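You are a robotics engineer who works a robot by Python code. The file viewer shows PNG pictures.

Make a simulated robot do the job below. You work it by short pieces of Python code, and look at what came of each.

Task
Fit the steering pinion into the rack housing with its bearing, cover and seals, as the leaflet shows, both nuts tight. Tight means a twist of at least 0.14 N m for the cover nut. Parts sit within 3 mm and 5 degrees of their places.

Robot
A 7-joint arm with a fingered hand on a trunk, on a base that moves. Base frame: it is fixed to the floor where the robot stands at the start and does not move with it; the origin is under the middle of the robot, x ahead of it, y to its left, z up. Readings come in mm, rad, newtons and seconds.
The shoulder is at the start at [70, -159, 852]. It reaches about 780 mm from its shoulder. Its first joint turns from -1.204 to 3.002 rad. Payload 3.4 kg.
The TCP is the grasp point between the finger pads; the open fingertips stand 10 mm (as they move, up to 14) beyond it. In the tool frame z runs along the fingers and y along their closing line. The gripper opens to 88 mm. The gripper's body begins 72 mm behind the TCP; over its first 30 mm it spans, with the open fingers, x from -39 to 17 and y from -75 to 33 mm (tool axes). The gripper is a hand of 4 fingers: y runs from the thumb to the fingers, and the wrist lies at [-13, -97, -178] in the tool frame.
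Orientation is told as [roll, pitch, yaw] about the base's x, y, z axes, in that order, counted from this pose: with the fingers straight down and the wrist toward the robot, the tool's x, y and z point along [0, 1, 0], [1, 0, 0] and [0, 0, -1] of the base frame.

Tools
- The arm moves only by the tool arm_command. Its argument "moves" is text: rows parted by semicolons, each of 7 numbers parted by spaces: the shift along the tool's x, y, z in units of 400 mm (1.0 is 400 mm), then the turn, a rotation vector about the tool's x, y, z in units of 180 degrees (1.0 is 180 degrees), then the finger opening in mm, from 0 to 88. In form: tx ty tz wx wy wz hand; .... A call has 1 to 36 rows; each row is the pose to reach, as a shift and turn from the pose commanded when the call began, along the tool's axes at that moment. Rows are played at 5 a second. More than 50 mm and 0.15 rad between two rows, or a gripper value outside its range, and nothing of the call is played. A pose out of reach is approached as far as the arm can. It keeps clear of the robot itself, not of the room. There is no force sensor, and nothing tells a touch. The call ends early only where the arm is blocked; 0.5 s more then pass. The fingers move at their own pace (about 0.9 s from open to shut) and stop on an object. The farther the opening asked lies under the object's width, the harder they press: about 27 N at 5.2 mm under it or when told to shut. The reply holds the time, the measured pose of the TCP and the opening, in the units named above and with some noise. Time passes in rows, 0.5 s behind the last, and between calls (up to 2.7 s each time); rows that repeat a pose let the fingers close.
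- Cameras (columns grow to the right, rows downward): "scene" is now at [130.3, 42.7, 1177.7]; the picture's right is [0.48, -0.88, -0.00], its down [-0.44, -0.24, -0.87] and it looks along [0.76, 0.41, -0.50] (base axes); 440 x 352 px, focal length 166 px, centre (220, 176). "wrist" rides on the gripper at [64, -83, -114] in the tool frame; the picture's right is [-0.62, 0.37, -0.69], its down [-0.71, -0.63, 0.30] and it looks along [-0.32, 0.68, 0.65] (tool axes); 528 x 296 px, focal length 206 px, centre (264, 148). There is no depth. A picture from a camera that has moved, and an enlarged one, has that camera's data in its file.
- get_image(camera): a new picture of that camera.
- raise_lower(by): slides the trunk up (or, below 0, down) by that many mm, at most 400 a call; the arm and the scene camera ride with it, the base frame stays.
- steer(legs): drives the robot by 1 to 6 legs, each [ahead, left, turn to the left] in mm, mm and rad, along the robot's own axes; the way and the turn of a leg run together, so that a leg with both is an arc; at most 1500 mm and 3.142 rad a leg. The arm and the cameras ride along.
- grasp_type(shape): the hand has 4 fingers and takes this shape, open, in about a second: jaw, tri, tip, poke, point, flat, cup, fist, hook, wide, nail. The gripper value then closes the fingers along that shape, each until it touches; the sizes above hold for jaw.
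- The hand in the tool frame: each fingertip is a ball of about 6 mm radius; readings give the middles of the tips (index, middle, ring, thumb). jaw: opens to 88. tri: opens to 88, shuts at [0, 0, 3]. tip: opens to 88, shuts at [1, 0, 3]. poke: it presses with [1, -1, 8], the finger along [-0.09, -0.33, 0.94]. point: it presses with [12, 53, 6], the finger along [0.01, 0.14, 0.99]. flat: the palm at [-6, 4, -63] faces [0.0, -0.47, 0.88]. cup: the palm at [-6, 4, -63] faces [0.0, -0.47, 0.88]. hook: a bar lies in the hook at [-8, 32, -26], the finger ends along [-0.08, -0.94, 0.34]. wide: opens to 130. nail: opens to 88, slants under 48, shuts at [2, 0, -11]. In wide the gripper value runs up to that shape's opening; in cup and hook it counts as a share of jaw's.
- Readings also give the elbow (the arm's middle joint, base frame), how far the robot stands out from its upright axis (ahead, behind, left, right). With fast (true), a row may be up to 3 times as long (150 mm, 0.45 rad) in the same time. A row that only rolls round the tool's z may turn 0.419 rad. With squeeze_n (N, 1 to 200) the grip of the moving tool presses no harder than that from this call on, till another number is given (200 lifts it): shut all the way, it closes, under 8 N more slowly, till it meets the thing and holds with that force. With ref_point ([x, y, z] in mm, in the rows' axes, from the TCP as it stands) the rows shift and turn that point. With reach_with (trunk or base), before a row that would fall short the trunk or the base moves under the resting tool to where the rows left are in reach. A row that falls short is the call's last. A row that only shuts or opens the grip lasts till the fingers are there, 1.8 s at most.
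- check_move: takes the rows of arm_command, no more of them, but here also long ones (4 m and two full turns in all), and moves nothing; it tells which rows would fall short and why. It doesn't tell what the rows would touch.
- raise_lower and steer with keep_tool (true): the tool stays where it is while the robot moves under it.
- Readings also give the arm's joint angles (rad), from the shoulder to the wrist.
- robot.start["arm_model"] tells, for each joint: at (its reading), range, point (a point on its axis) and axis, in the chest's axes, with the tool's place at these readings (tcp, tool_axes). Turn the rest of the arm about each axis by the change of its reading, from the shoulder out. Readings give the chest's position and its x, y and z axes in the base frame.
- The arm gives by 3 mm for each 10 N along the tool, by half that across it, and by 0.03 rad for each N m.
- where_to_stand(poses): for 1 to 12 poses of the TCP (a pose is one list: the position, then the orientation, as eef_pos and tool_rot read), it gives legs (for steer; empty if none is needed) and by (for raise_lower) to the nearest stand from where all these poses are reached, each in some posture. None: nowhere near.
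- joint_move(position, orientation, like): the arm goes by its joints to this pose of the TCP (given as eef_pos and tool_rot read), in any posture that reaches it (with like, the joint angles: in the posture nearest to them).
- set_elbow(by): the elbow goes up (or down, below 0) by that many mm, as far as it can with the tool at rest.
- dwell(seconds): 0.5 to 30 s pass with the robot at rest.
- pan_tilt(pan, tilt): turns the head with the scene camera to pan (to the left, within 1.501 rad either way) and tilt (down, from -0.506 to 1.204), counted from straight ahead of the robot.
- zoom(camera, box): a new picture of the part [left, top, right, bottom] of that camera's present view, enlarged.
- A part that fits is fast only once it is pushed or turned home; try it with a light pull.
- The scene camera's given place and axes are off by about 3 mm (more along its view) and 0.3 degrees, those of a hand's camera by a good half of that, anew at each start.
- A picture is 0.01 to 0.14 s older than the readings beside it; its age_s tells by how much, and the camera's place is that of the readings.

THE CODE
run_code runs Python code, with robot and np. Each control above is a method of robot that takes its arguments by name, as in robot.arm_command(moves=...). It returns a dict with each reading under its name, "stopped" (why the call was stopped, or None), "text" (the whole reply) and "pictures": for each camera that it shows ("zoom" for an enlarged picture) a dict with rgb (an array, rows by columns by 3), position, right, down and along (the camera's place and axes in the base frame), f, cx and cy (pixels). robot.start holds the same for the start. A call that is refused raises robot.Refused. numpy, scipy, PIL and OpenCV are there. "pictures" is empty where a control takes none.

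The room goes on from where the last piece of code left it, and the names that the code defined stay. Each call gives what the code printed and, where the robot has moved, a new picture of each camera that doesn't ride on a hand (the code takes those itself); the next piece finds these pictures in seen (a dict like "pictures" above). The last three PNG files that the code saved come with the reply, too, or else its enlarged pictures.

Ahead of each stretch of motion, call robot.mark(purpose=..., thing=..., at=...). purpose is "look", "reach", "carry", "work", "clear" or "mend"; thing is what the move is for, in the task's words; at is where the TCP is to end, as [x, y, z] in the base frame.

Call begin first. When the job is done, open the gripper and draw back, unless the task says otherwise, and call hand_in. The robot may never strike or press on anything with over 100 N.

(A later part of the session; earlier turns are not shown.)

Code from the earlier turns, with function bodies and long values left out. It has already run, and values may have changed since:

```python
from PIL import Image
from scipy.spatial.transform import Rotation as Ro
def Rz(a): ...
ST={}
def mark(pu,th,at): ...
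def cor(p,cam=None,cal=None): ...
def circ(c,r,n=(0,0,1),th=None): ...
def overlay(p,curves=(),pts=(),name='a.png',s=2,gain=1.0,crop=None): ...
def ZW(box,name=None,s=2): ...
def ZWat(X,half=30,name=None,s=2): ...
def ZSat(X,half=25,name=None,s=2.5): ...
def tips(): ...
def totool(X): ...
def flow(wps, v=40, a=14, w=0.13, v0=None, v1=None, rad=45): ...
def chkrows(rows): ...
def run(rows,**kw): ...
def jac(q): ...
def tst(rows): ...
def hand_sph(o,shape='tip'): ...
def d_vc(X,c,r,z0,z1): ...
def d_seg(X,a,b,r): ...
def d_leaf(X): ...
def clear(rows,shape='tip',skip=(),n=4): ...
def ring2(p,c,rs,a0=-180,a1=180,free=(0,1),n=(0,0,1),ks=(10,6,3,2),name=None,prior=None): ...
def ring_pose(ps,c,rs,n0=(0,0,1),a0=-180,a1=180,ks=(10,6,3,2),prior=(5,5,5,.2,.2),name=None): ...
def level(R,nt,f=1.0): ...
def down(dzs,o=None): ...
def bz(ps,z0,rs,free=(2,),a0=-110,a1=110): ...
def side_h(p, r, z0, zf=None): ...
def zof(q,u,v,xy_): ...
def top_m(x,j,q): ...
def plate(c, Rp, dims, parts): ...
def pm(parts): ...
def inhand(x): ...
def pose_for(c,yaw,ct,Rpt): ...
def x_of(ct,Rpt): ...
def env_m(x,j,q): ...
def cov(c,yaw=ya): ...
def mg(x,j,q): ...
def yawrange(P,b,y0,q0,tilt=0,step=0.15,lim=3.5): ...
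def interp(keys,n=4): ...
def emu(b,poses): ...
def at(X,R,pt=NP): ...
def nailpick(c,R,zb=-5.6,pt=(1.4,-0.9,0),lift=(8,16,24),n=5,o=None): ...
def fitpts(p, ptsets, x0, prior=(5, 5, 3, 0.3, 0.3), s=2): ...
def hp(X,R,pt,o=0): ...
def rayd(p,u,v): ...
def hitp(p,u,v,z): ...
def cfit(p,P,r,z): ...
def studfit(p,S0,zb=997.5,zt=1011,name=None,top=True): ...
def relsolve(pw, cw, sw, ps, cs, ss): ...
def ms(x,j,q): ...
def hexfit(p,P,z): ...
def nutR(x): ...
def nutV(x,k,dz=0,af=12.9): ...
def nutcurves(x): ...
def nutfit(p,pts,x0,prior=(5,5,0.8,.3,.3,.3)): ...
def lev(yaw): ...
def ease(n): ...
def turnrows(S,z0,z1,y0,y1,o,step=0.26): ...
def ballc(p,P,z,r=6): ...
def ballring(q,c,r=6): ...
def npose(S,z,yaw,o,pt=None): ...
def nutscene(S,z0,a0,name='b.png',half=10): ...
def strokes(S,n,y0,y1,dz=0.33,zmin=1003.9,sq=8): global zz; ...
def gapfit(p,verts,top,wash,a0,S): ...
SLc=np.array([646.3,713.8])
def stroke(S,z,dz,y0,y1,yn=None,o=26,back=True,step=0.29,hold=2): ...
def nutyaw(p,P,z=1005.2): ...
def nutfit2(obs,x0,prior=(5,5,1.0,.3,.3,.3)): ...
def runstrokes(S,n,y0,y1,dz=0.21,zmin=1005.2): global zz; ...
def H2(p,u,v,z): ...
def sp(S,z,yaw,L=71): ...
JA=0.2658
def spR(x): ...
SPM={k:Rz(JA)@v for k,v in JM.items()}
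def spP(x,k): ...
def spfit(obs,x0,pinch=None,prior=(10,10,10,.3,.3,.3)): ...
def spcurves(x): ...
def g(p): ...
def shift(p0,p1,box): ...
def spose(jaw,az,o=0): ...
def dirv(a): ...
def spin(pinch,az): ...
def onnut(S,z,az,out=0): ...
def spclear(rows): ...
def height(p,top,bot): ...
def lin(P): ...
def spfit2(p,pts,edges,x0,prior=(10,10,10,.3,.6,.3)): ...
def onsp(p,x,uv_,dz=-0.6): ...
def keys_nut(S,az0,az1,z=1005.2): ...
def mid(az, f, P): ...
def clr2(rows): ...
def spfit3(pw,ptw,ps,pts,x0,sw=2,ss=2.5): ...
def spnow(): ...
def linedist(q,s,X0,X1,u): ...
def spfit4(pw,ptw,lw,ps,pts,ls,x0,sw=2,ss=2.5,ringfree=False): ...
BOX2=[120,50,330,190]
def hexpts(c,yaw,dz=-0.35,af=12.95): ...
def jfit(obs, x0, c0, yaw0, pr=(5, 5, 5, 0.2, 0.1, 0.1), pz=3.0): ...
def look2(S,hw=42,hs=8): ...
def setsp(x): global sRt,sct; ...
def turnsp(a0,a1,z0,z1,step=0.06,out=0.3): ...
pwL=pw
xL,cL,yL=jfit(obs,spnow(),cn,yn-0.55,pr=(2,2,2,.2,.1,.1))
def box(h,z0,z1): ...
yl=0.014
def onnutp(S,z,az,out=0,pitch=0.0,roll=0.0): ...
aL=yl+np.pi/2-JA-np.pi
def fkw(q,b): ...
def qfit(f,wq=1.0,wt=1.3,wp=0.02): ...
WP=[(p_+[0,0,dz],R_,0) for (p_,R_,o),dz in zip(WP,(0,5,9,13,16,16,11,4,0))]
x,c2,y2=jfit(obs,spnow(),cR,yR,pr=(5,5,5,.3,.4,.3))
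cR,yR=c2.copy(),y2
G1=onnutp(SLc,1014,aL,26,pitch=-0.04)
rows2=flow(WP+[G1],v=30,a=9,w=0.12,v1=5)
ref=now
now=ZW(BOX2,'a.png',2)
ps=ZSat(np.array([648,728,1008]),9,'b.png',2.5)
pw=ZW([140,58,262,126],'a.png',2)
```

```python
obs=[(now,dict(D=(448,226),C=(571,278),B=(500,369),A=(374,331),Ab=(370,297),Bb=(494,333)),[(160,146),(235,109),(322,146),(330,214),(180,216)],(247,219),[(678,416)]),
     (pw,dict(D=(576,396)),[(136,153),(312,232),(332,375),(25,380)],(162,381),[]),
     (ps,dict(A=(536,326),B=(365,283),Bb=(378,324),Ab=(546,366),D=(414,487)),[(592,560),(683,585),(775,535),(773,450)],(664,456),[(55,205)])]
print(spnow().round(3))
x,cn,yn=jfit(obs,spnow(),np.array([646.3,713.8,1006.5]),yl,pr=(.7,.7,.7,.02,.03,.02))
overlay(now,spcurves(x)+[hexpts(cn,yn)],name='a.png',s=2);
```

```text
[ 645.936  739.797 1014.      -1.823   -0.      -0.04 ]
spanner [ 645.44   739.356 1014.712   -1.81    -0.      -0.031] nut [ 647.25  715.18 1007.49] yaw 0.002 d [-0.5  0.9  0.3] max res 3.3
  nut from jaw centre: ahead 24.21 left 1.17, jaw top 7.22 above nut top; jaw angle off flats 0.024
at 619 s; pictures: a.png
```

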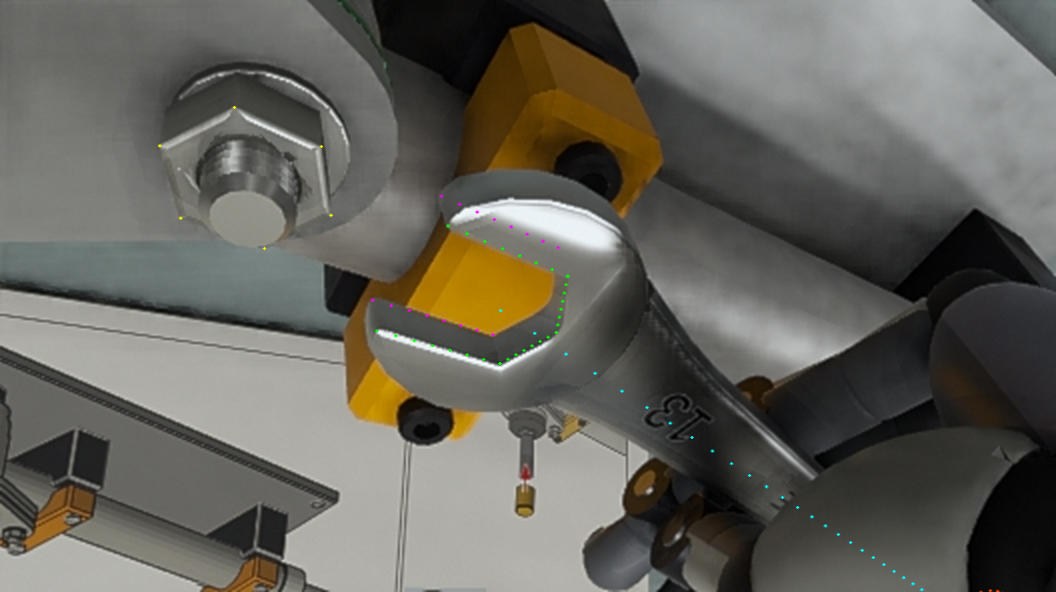

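```python
setsp(x);azn=yn+np.pi/2-JA-np.pi;zj=cn[2]-0.6;PT_=-0.02
H=onnutp(cn,zj,azn,15.5,pitch=PT_)
rows=flow([onnutp(cn,zj+0.6,azn,19,pitch=PT_),H],v=4.5,a=3,w=0.05,v1=2)
print(len(rows))
mark('reach','left nut with the spanner',H[0])
r=run(rows)
pw,ps=look2(cn-7*dirv(azn+JA),42,7)
```

```text
4
t 619.7 stop None eef [694.7, 791.8, 999.8] [-0.932, 0.884, 2.07] cam-derived [695.4 791.1 998.8] [-0.9362  0.8862  2.0671] 
 cmd [695.7 789.7 999.8] [-0.9367  0.8841  2.0623] w 0.0 [[6.2, -1.8, 0.5], [-8.4, -5.2, -3.1], [-22.2, -3.5, -54.7], [0.5, 9.9, -3.2]] 
 q [2.529, -0.232, 0.7, 1.674, 1.878, 0.759, 2.676] elbow [559.1, 507.8, 1316.2] chest z 1106.6
at 620 s; pictures: scene, a.png, b.png
```

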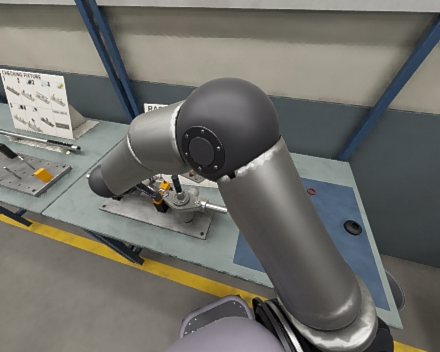

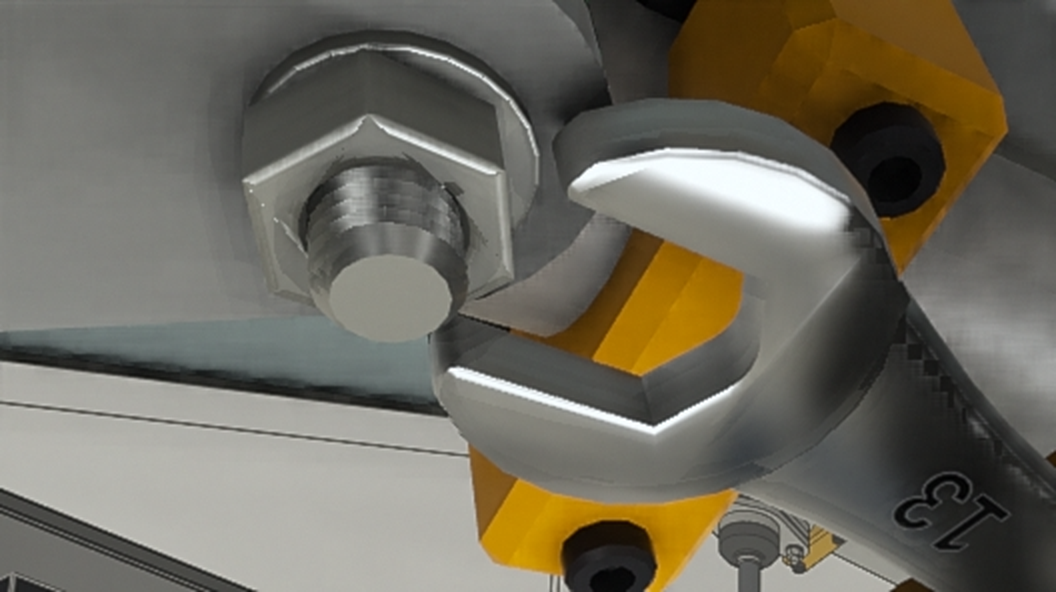

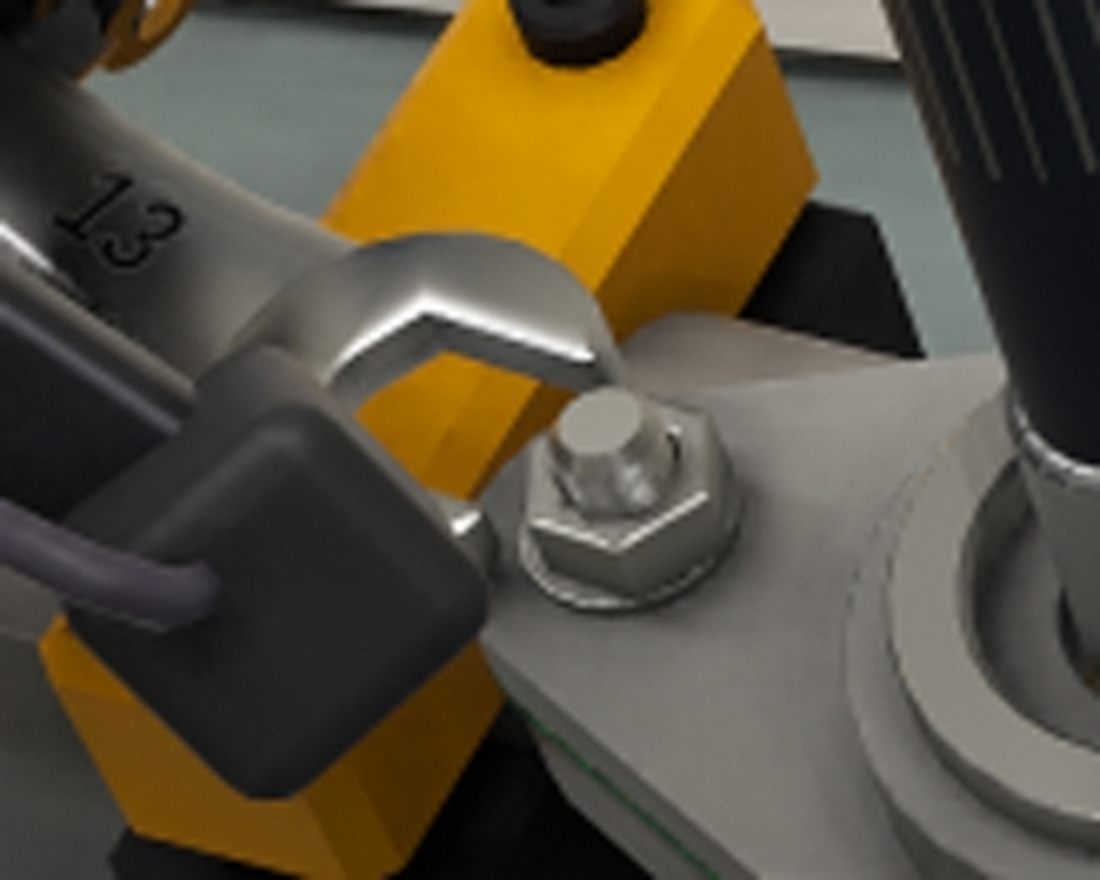

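```python
obs=[(pw,dict(D=(569,193),C=(766,279),B=(655,434),A=(448,371),Bb=(643,378),Ab=(440,318)),[(244,180),(368,113),(503,171),(513,281),(272,291)],(390,298),[(950,512)]),
     (ps,dict(A=(597,358),B=(428,315),Bb=(441,351),D=(476,516)),[(527,524),(617,552),(711,498),(706,412)],(600,421),[(120,220)])]
print(spnow().round(3))
x,cn2,yn2=jfit(obs,spnow(),cn,yn,pr=(.7,.7,.7,.02,.03,.02))
overlay(pw,spcurves(x)+[hexpts(cn2,yn2)],name='a.png',s=2);
```

```text
[ 647.216  730.683 1006.891   -1.835    0.      -0.02 ]
spanner [ 646.987  730.494 1007.394   -1.828    0.008   -0.017] nut [ 647.01  713.88 1006.88] yaw 0.003 d [-0.2  2.2  0.8] max res 3.3
  nut from jaw centre: ahead 16.61 left -0.12, jaw top 0.51 above nut top; jaw angle off flats 0.006
at 620 s; pictures: a.png
```

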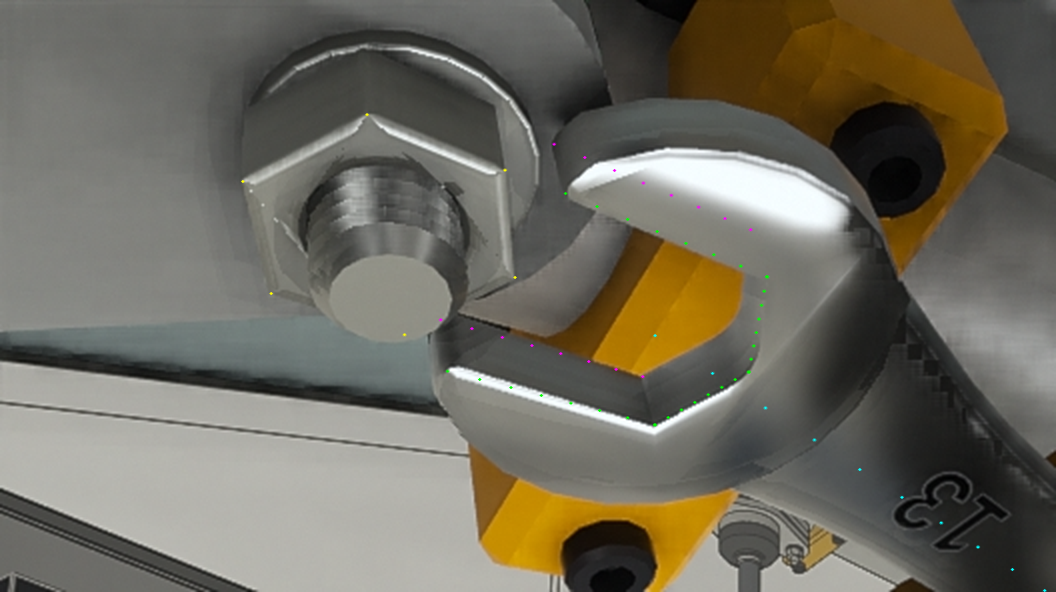

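```python
setsp(x);cn=cn2;yn=yn2;azn=yn+np.pi/2-JA-np.pi;zj=cn[2]-0.6
rows=[onnutp(cn,zj,azn,o_,pitch=PT_) for o_ in (15,13,11,9)]
r=run(rows)
pw,ps=look2(cn-5*dirv(azn+JA),42,7)
```

```text
t 621.0 stop None eef [696.8, 784.4, 998.5] [-0.921, 0.883, 2.067] cam-derived [697.  783.4 998.3] [-0.9213  0.8825  2.0674] 
 cmd [696.  781.8 998.2] [-0.9239  0.8811  2.0663] w 0.0 [[4.3, -5.4, -1.4], [-8.7, -8.1, -4.7], [-21.0, -2.9, -54.6], [1.1, 16.9, -7.1]] 
 q [2.543, -0.216, 0.7, 1.702, 1.88, 0.756, 2.688] elbow [556.8, 503.3, 1316.0] chest z 1106.0
at 621 s; pictures: scene, a.png, b.png
```

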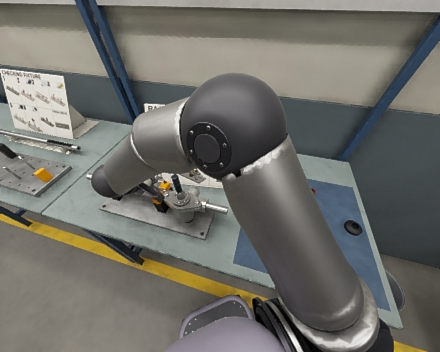

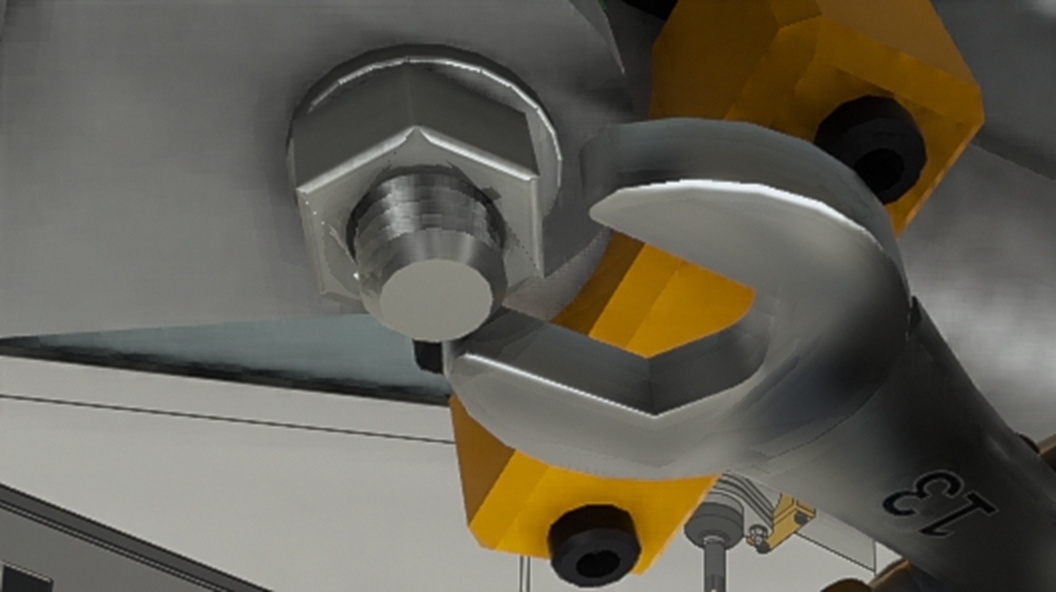

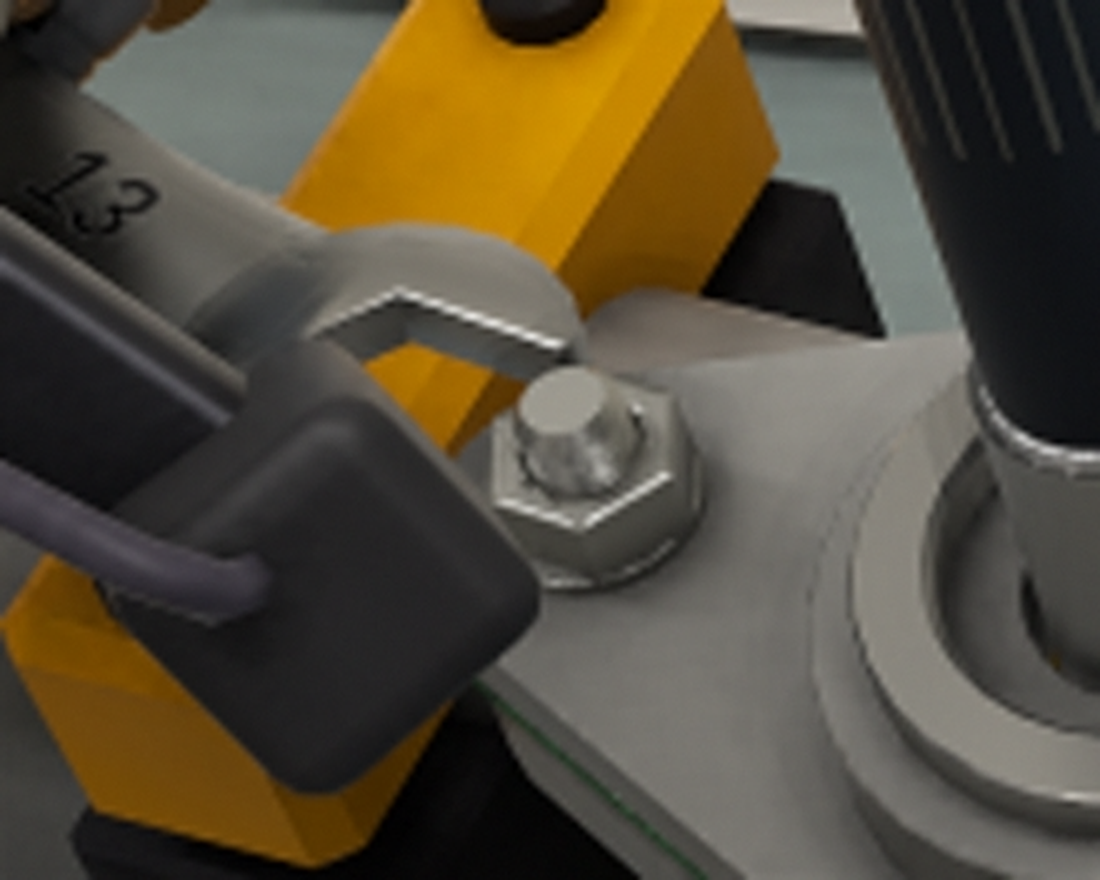

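```python
now=ZW([130,50,370,215],'a.png',2)
p2=ZSat(np.array([660,770,1008]),24,'b.png',2.5)
obs=[(pw,dict(D=(590,213),C=(770,292),B=(655,416),A=(459,353),Bb=(647,358)),[(296,190),(414,126),(540,176),(543,279),(320,294)],(435,300),[(940,507)]),
     (ps,dict(A=(568,349),B=(403,293),Bb=(411,343)),[(491,501),(580,529),(674,475),(670,390)],(562,399),[(92,197)])]
print(spnow().round(3))
x,cn2,yn2=jfit(obs,spnow(),cn,yn,pr=(8,8,8,.3,.4,.3),pz=0.7)
overlay(pw,spcurves(x)+[hexpts(cn2,yn2)],name='c.png',s=2);
print(totool(x[:3]),ST['R'].T@spR(x))
```

```text
[ 646.983  722.879 1006.28    -1.834   -0.      -0.02 ]
spanner [ 646.37   727.832 1007.212   -1.829   -0.162   -0.041] nut [ 646.41  712.43 1005.67] yaw 0.011 d [0.8 3.9 1.6] max res 2.3
  nut from jaw centre: ahead 15.41 left -0.07, jaw top 1.54 above nut top; jaw angle off flats -0.004
[ 51.84614622 -22.15163191 -47.69398683] [[ 0.83991796  0.06979513 -0.5382067 ]
 [-0.49483637 -0.30877618 -0.81227719]
 [-0.2228784   0.94857046 -0.22480949]]
at 621 s; pictures: a.png, b.png, c.png
```

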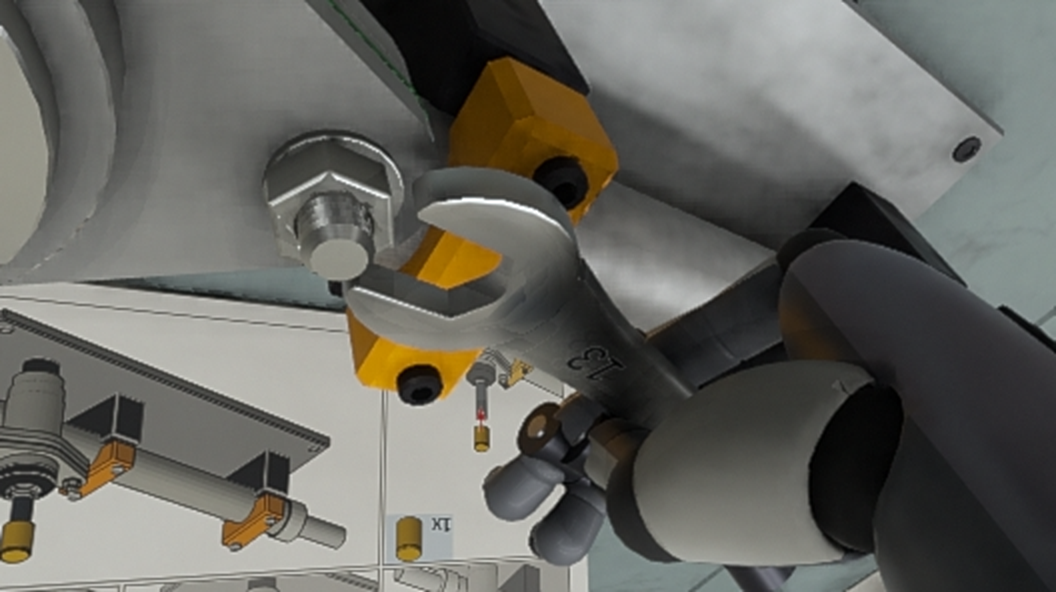

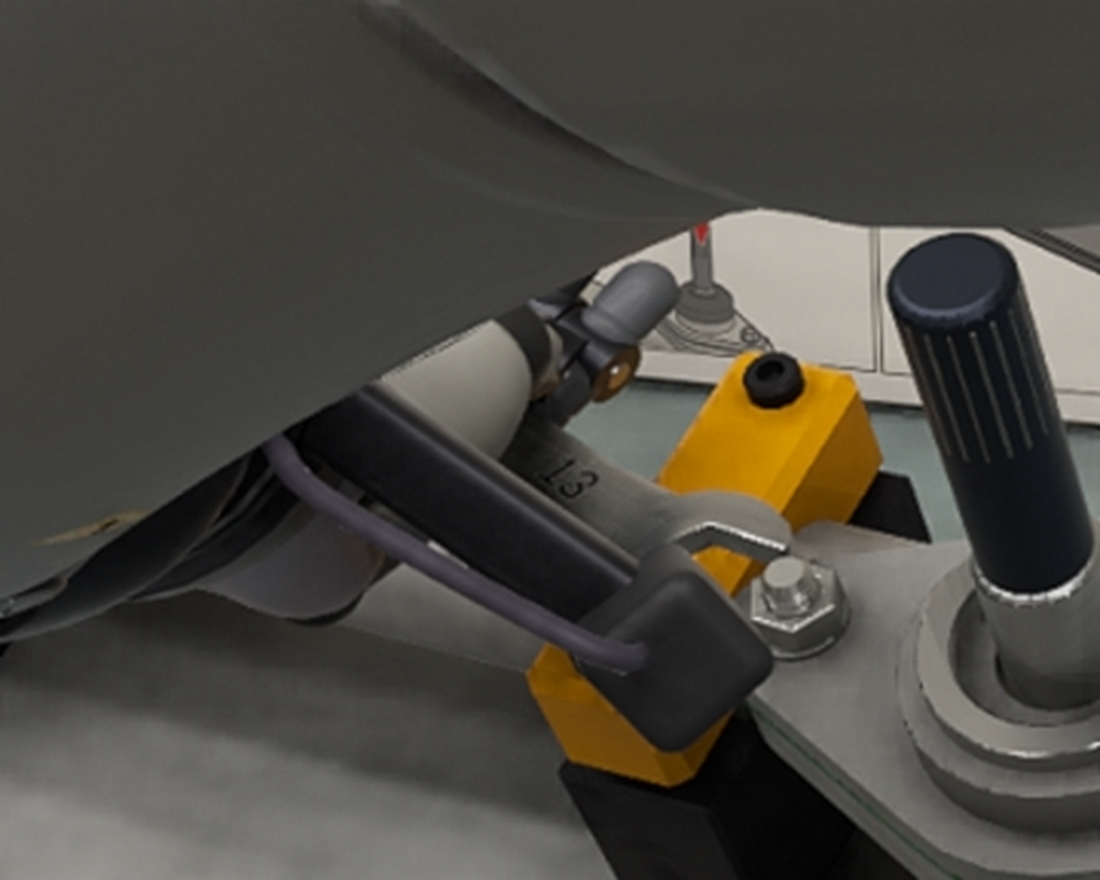

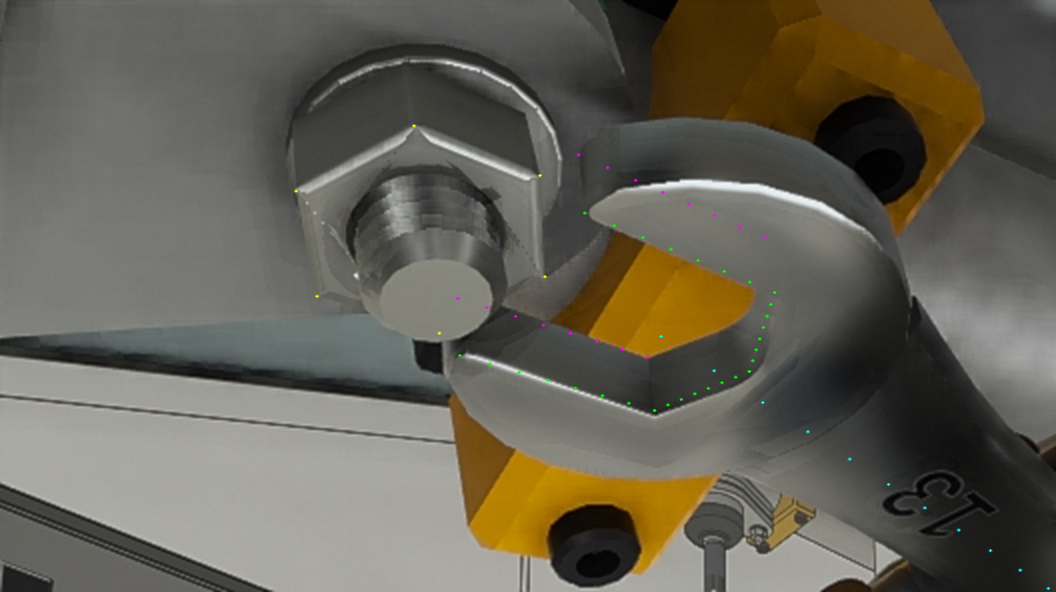

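```python
print('right nut, withdrawn; two views gave 19.34 -2.87 10.64')
o1=[(ref,dict(D=(448,226),C=(571,278),B=(500,369),A=(374,331),Ab=(370,297),Bb=(494,333)),[(250,118),(317,81),(392,121),(399,190),(337,222),(264,189)],(328,178),[(678,416)])]
_=jfit(o1,np.array([643.404,601.208,1017.352,0.96,-0.07,-0.137]),cR,yR,pr=(20,20,20,.3,.4,.3),pz=20)
print('right nut, loaded; two views gave 0.92 -0.01 1.32')
o2=[(pwL,dict(D=(380,137),C=(610,249),B=(494,430),A=(254,350),Ab=(257,299)),[(339,245),(451,179),(580,339),(479,397),(359,361)],(474,346),[(838,543)])]
_=jfit(o2,xL,cL,yL,pr=(20,20,20,.3,.4,.3),pz=20)
print('left now, one view')
_=jfit(obs[:1],x,cn2,yn2,pr=(20,20,20,.3,.4,.3),pz=20)
pz=ZWat(cn2+np.array([4,8,0]),20,'a.png',2)
pz2=ZSat(cn2+np.array([4,8,0]),5,'b.png',2.5)
```

```text
right nut, withdrawn; two views gave 19.34 -2.87 10.64
spanner [ 645.658  601.948 1020.983    0.977   -0.111   -0.14 ] nut [ 651.96  618.4  1005.22] yaw -0.357 d [0. 0. 0.] max res 1.9
  nut from jaw centre: ahead 17.61 left -0.67, jaw top 15.77 above nut top; jaw angle off flats 0.029
right nut, loaded; two views gave 0.92 -0.01 1.32
spanner [ 651.999  619.419 1011.822    0.893   -0.07    -0.066] nut [ 649.31  620.02 1005.19] yaw -0.386 d [0. 0. 0.] max res 1.9
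  nut from jaw centre: ahead -0.53 left 2.71, jaw top 6.63 above nut top; jaw angle off flats -0.026
left now, one view
spanner [ 646.739  728.169 1006.699   -1.837   -0.15    -0.04 ] nut [ 646.77  712.64 1005.09] yaw 0.005 d [0. 0. 0.] max res 1.7
  nut from jaw centre: ahead 15.53 left 0.05, jaw top 1.60 above nut top; jaw angle off flats -0.006
at 621 s; pictures: a.png, b.png
```

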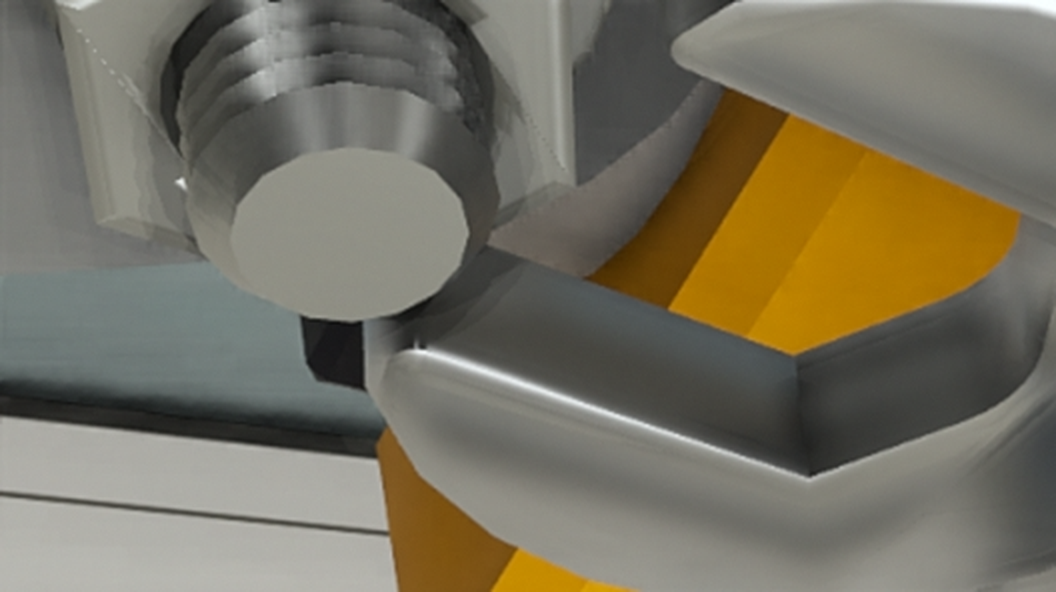

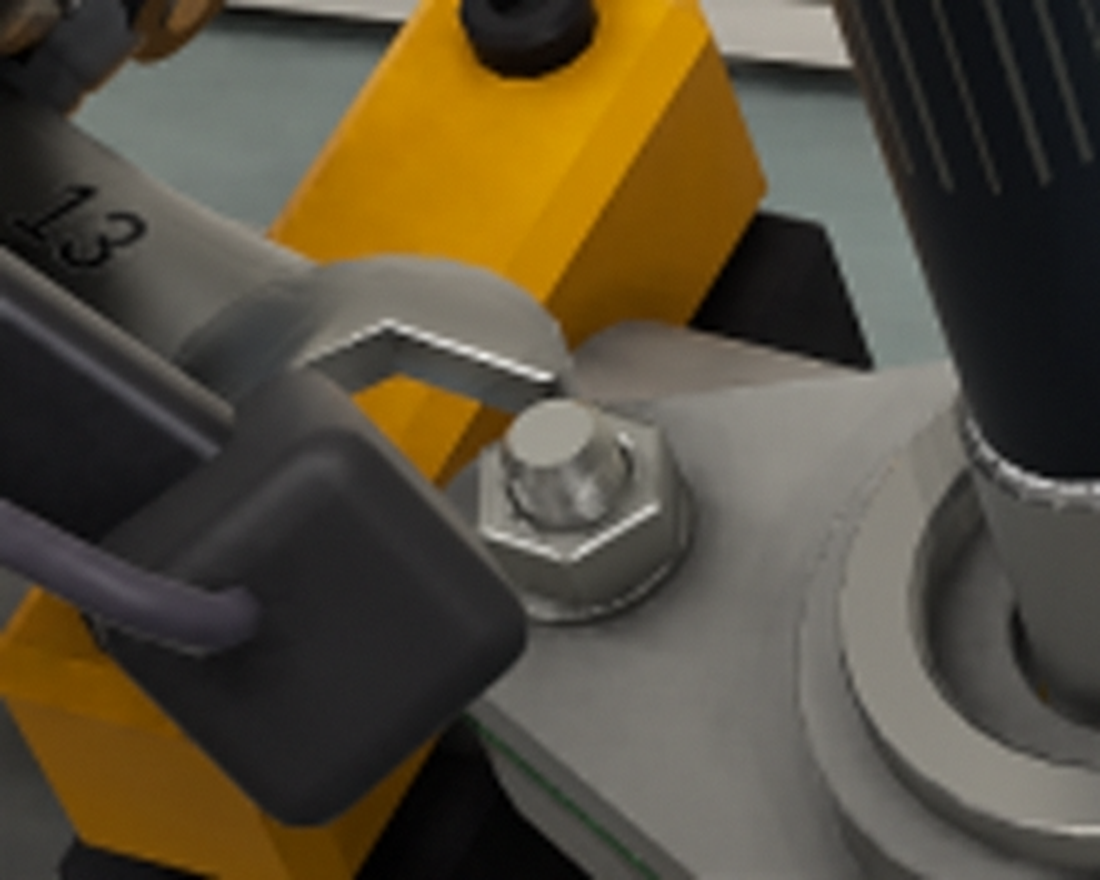

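```python
SPM0={k:v.copy() for k,v in SPM.items()}
def scale(s):
    for k in ('A','B','C','D','T','Ab','Bb','Cb','Db'): SPM[k]=SPM0[k]*s
for s in (1.055,1.065):
    scale(s);print('scale',s)
    _=jfit(o1,np.array([643.404,601.208,1017.352,0.96,-0.07,-0.137]),cR,yR,pr=(20,20,20,.3,.4,.3),pz=20)
    _=jfit(o2,xL,cL,yL,pr=(20,20,20,.3,.4,.3),pz=20)
    _=jfit(obs,x,cn2,yn2,pr=(20,20,20,.3,.4,.3),pz=20)
```

```text
scale 1.055
spanner [ 643.012  600.967 1016.975    0.978   -0.111   -0.141] nut [ 651.96  618.4  1005.22] yaw -0.357 d [0. 0. 0.] max res 1.9
  nut from jaw centre: ahead 19.39 left -2.86, jaw top 11.76 above nut top; jaw angle off flats 0.029
spanner [ 649.337  618.863 1007.3      0.893   -0.07    -0.066] nut [ 649.31  620.02 1005.19] yaw -0.386 d [0. 0. 0.] max res 1.9
  nut from jaw centre: ahead 1.05 left 0.49, jaw top 2.11 above nut top; jaw angle off flats -0.026
spanner [ 647.862  729.428 1004.905   -1.836   -0.171   -0.058] nut [ 647.17  712.87 1004.56] yaw 0.011 d [1.  4.6 0.8] max res 3.2
  nut from jaw centre: ahead 16.56 left -0.70, jaw top 0.35 above nut top; jaw angle off flats -0.011
scale 1.065
spanner [ 642.531  600.788 1016.247    0.978   -0.111   -0.141] nut [ 651.96  618.4  1005.22] yaw -0.357 d [0. 0. 0.] max res 1.9
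  nut from jaw centre: ahead 19.71 left -3.26, jaw top 11.03 above nut top; jaw angle off flats 0.029
spanner [ 648.853  618.762 1006.478    0.893   -0.07    -0.066] nut [ 649.31  620.02 1005.19] yaw -0.386 d [0. 0. 0.] max res 1.9
  nut from jaw centre: ahead 1.33 left 0.09, jaw top 1.28 above nut top; jaw angle off flats -0.026
spanner [ 648.111  729.703 1004.516   -1.837   -0.173   -0.061] nut [ 647.26  712.92 1004.43] yaw 0.011 d [1.  4.7 0.7] max res 3.5
  nut from jaw centre: ahead 16.78 left -0.84, jaw top 0.08 above nut top; jaw angle off flats -0.012
at 621 s; pictures: none, as the robot has not moved
```

```python
scale(1.063)
x1,c1,y1=jfit(obs[:1],x,cn2,yn2,pr=(20,20,20,.3,.4,.3),pz=20)
zp=c1[2]-8.0
E=[(600,10),(622,70),(618,150),(600,215),(570,262),(520,295),(300,314),(100,330)]
for u in E:
    P=hitp(pw,*u,zp);e=Rz(-(x1[3]+JA))@(P-c1);print(u,e.round(1),np.linalg.norm(e[:2]).round(1))
cam=cor(pw)['position']
for k in (0.96,0.98,1.0,1.02,1.04):
    out=[]
    for nm in ('Ab','Db'):
        P=cam+(spP(x1,nm)-cam)*k;e=Rz(-(x1[3]+JA))@(P-c1);out.append((e.round(1),np.linalg.norm(e[:2]).round(1)))
    J=cam+(x1[:3]-cam)*k;print(k,'jaw',(Rz(-(x1[3]+JA))@(J-c1)).round(1),out)
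overlay(pw,spcurves(x1)+[circ([c1[0],c1[1],zp],13.0)],name='a.png',s=2,gain=1.4);
print([ (n,round(float(z),1)) for n,z in zip(('index','middle','ring','thumb'),tips()[:,2])], tips().round())
```

```text
spanner [ 649.694  730.99  1002.431   -1.837   -0.15    -0.04 ] nut [ 646.77  712.64 1005.09] yaw 0.005 d [0. 0. 0.] max res 1.7
  nut from jaw centre: ahead 18.35 left -2.91, jaw top -2.66 above nut top; jaw angle off flats -0.006
(600, 10) [ -4.8 -14.   -8. ] 14.8
(622, 70) [ -8.  -11.1  -8. ] 13.7
(618, 150) [-10.8  -6.   -8. ] 12.3
(600, 215) [-12.4  -1.   -8. ] 12.4
(570, 262) [-12.5   3.3  -8. ] 12.9
(520, 295) [-10.8   7.2  -8. ] 13.0
(300, 314) [ 1.2 14.3 -8. ] 14.3
(100, 330) [11.3 20.1 -8. ] 23.1
0.96 jaw [-16.4   0.9   0.2] [(array([-6.2,  7.4, -5.6]), np.float64(9.7)), (array([-6.5, -7.1, -3.3]), np.float64(9.7))]
0.98 jaw [-17.4   1.9  -1.2] [(array([-6.9,  8.6, -7.1]), np.float64(11.0)), (array([-7.3, -6.3, -4.8]), np.float64(9.6))]
1.0 jaw [-18.4   2.9  -2.7] [(array([-7.7,  9.7, -8.7]), np.float64(12.4)), (array([-8. , -5.5, -6.3]), np.float64(9.7))]
1.02 jaw [-19.3   3.9  -4.1] [(array([ -8.4,  10.8, -10.3]), np.float64(13.7)), (array([-8.8, -4.6, -7.9]), np.float64(9.9))]
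1.04 jaw [-20.3   4.9  -5.6] [(array([ -9.2,  12. , -11.8]), np.float64(15.1)), (array([-9.5, -3.8, -9.4]), np.float64(10.3))]
[('index', 1000.7), ('middle', 1010.6), ('ring', 1032.0), ('thumb', 987.3)] [[ 695.  775. 1001.]
 [ 696.  785. 1011.]
 [ 651.  799. 1032.]
 [ 684.  791.  987.]]
at 621 s; pictures: a.png
```

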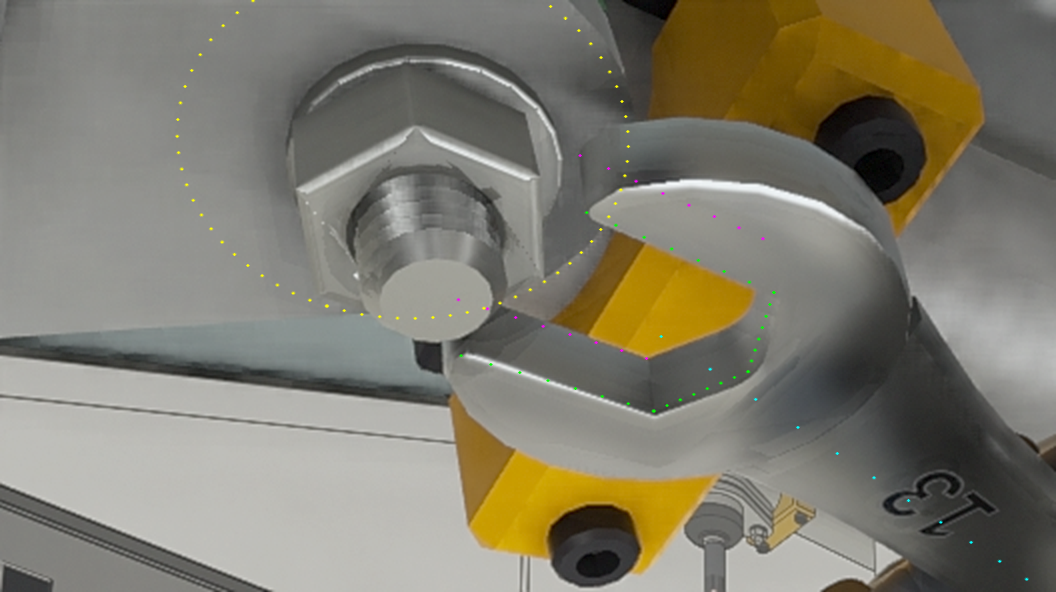

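```python
setsp(x1)
cn=np.array([648.3,715.6,1005.2]);yn=0.005;azn=yn+np.pi/2-JA-np.pi;zj=cn[2]+0.4
p0,R0=ST['p'].copy(),ST['R'].copy();u=dirv(azn+JA)
H=onnutp(cn,zj,azn,18,pitch=-0.03)
rows=flow([(p0-4.5*u+[0,0,1.0],R0,0),H],v=4,a=3,w=0.05,v1=2)
print(len(rows),clr2(rows)[0],tst(rows))
mark('mend','left nut with the spanner',H[0])
r=run(rows)
pw,ps=look2(cn-8*u,44,7)
```

```text
5 [(16.5, 'clamp', 'idip', 0), (24.8, 'rack', 'idip', 0), (24.9, 'shaft', 'cam', 0)] every row is in reach
t 622.4 stop None eef [693.1, 787.7, 1006.5] [-1.13, 0.965, 1.908] cam-derived [ 694.   786.2 1006.2] [-1.1319  0.9654  1.9088] 
 cmd [ 694.2  784.8 1006.6] [-1.1273  0.9682  1.9146] w 0.0 [[5.3, -6.9, -1.3], [-8.3, -8.0, -3.7], [-21.0, -2.9, -54.6], [1.7, 17.4, -8.4]] 
 q [2.532, -0.272, 0.728, 1.696, 1.742, 0.864, 2.775] elbow [547.3, 518.6, 1309.8] chest z 1107.1
at 622 s; pictures: scene, a.png, b.png
```

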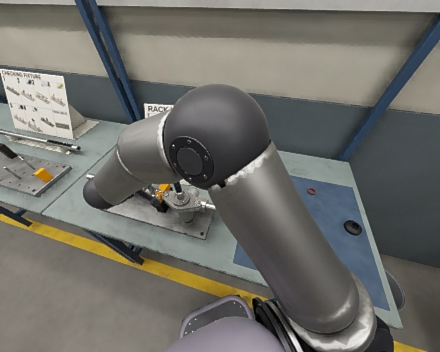

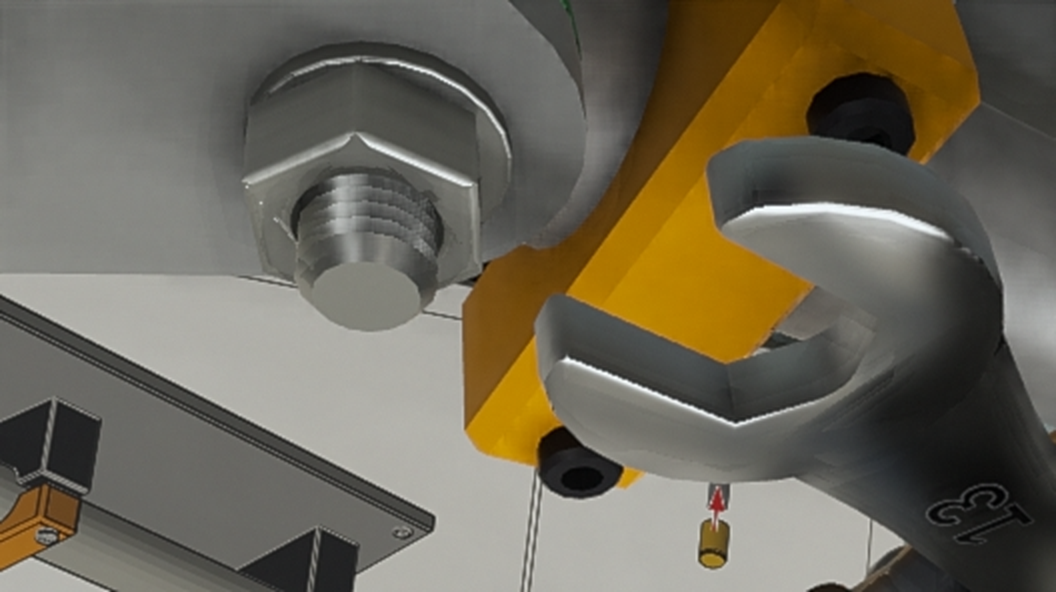

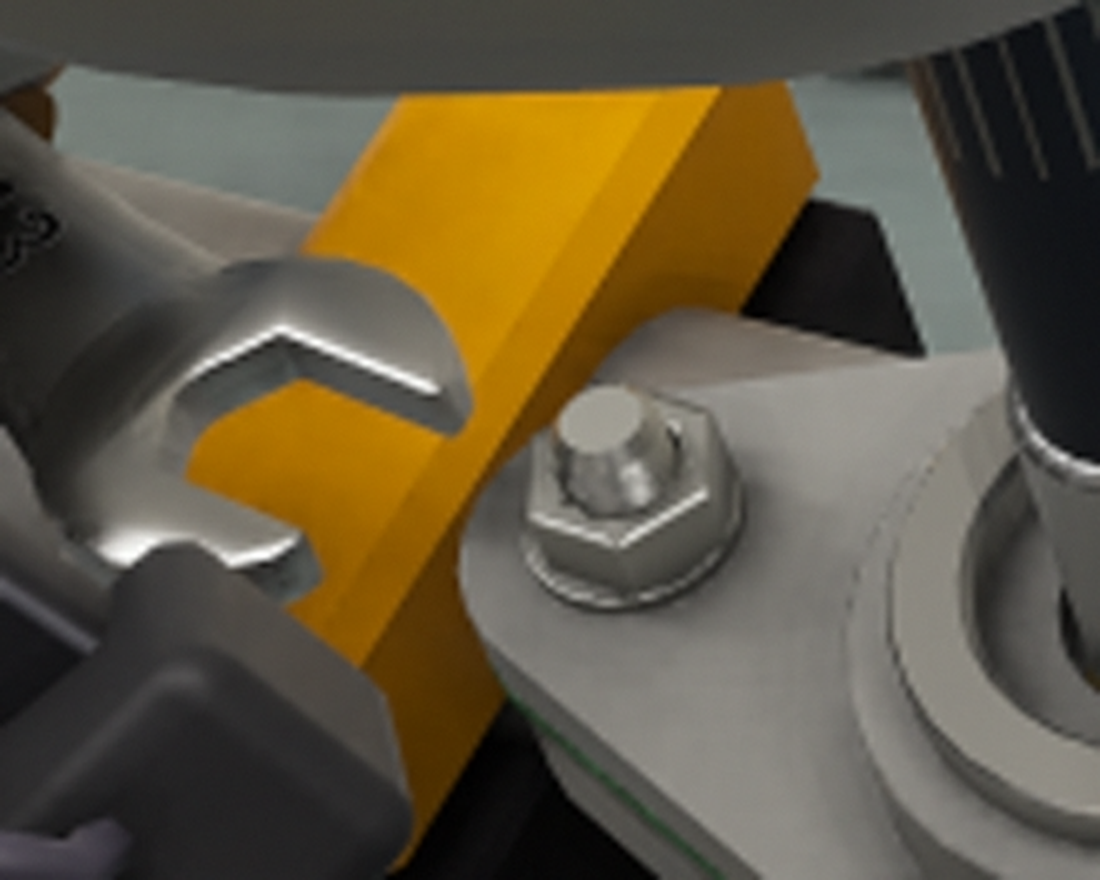

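```python
obs=[(pw,dict(D=(722,230),B=(735,426),A=(560,360),Ab=(555,294),Bb=(727,366),Db=(707,168)),[(244,183),(354,133),(478,182),(482,273),(262,275)],(366,296),[(980,513)]),
     (ps,dict(A=(440,392),B=(282,332),Bb=(298,378),Ab=(455,436),D=(303,533)),[(526,522),(615,549),(708,497),(706,410)],(598,420),[])]
print(spnow().round(3))
x1,c1,y1=jfit(obs[:1],spnow(),cn,yn,pr=(20,20,20,.3,.4,.3),pz=20)
x2,c2,y2=jfit(obs,spnow(),cn,yn,pr=(20,20,20,.3,.4,.3),pz=20)
overlay(pw,spcurves(x2)+[hexpts(c2,y2)],name='a.png',s=2,gain=1.4);
print(totool(x2[:3]),ST['R'].T@spR(x2))
now=ZW([130,50,370,215],'b.png',2)
pz=ZWat(x2[:3],24,'c.png',2)
```

```text
[ 648.21   733.6   1005.6     -1.832    0.      -0.03 ]
spanner [ 639.467  735.558 1011.884   -1.913   -0.053   -0.081] nut [ 647.02  712.14 1006.44] yaw 0.007 d [0. 0. 0.] max res 1.7
  nut from jaw centre: ahead 22.77 left 9.32, jaw top 5.45 above nut top; jaw angle off flats -0.084
spanner [ 638.583  734.797 1012.996   -1.915   -0.075   -0.084] nut [ 647.31  712.27 1006.14] yaw 0.01 d [ 0.6  5.4 -0.8] max res 2.3
  nut from jaw centre: ahead 21.78 left 10.47, jaw top 6.86 above nut top; jaw angle off flats -0.088
[ 47.54641662 -21.31716065 -54.05150786] [[ 0.80117716  0.18404192 -0.56942403]
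 [-0.50581773 -0.30021448 -0.80871484]
 [-0.31978678  0.93594863 -0.14743332]]
at 622 s; pictures: a.png, b.png, c.png
```

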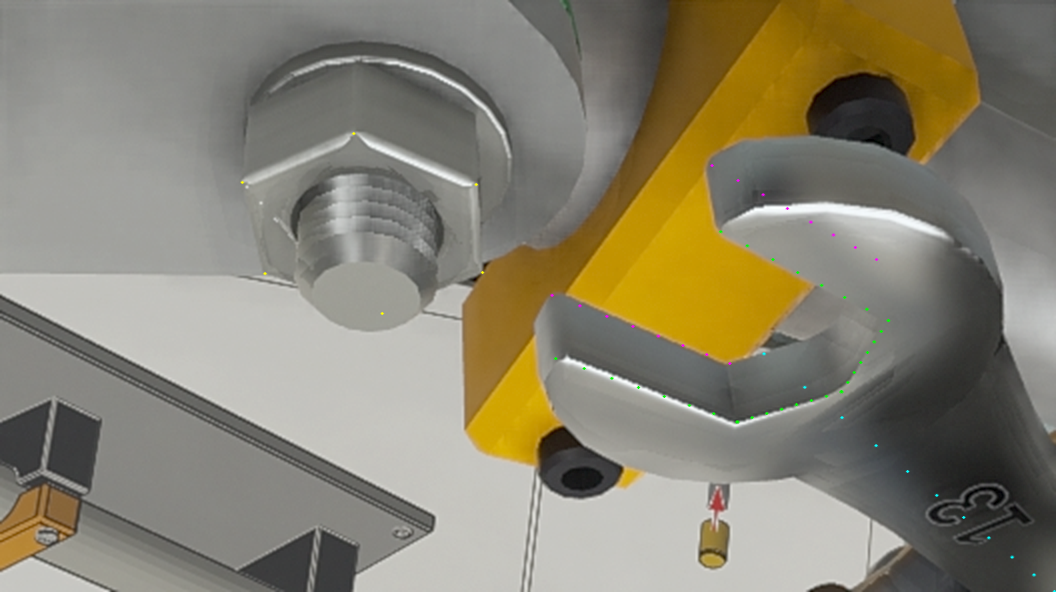

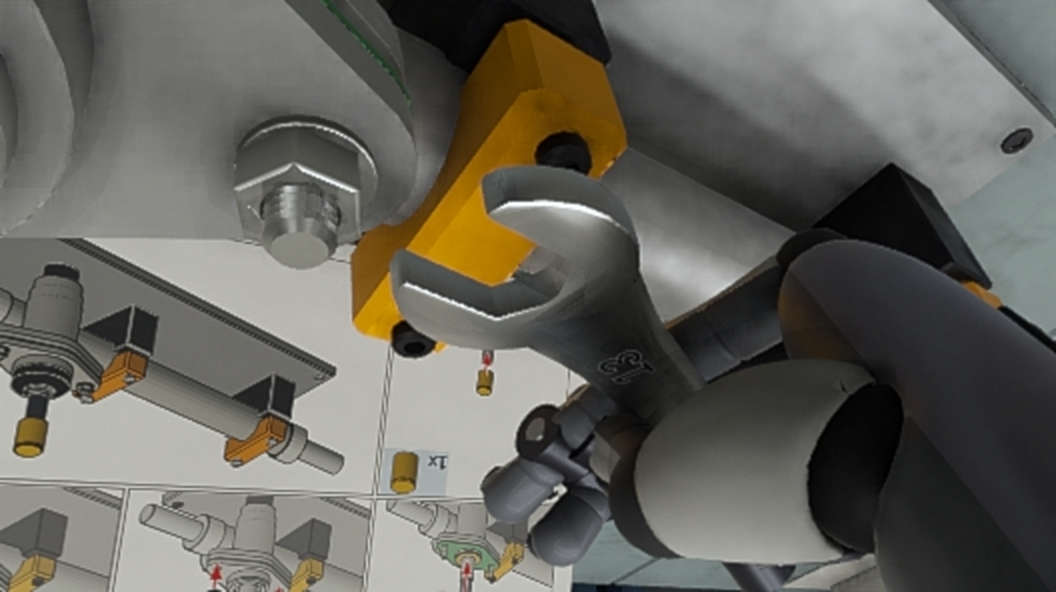

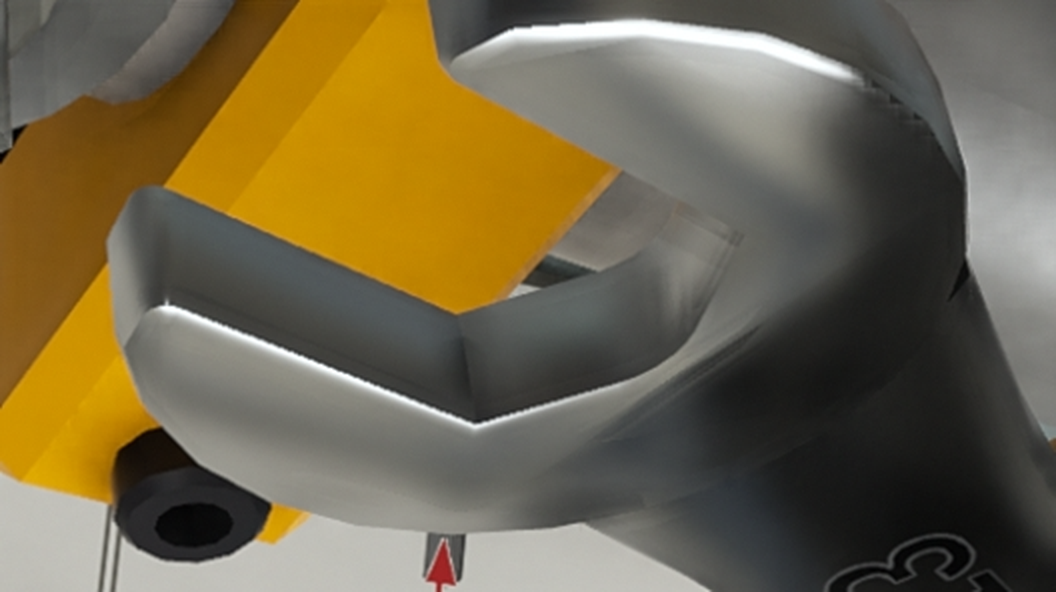

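```python
x=(x1+x2)/2;setsp(x);cn=(c1+c2)/2;yn=0.008;azn=yn+np.pi/2-JA-np.pi;zj=cn[2]+0.8;PT_=-0.05
H=onnutp(cn,zj,azn,18,pitch=PT_,roll=-0.02)
rows=flow([H],v=5,a=3,w=0.04,v1=2)
tt=flow([H]+[onnutp(cn,zj,azn-t,0,pitch=PT_,roll=-0.02) for t in (0,.3,.6,.8)])
print(len(rows),clr2(tt),tst(tt))
ref=ZW(BOX2)
if chkrows(rows):
    mark('reach','left nut with the spanner',H[0])
    r=run(rows)
    pw,ps=look2(cn-8*u,46,7)
    now=ZW(BOX2)
    Image.fromarray(np.vstack([ref['rgb'],now['rgb']])).resize((1056,1184),Image.LANCZOS).save('c.png')
```

```text
4 ([(14.7, 'clamp', 'iprox', 2), (24.5, 'shaft', 'cam', 1), (26.6, 'rack', 'iprox', 3)], [(-2.2, 'studs', 1), (13.8, 'flange', 2), (29.0, 'shaft', 2)]) every row is in reach
4 every row is in reach
t 623.7 stop None eef [696.7, 786.8, 1003.5] [-1.221, 0.971, 1.929] cam-derived [ 697.1  785.8 1005.1] [-1.2217  0.9728  1.9269] 
 cmd [ 697.8  784.6 1005. ] [-1.2236  0.9685  1.9236] w 0.0 [[3.8, -7.5, -1.6], [-8.3, -8.0, -3.7], [-21.0, -2.9, -54.6], [0.2, 18.2, -8.7]] 
 q [2.487, -0.188, 0.773, 1.782, 1.513, 0.897, 2.847] elbow [572.2, 508.6, 1308.9] chest z 1107.1
at 624 s; pictures: scene, a.png, b.png, c.png
```

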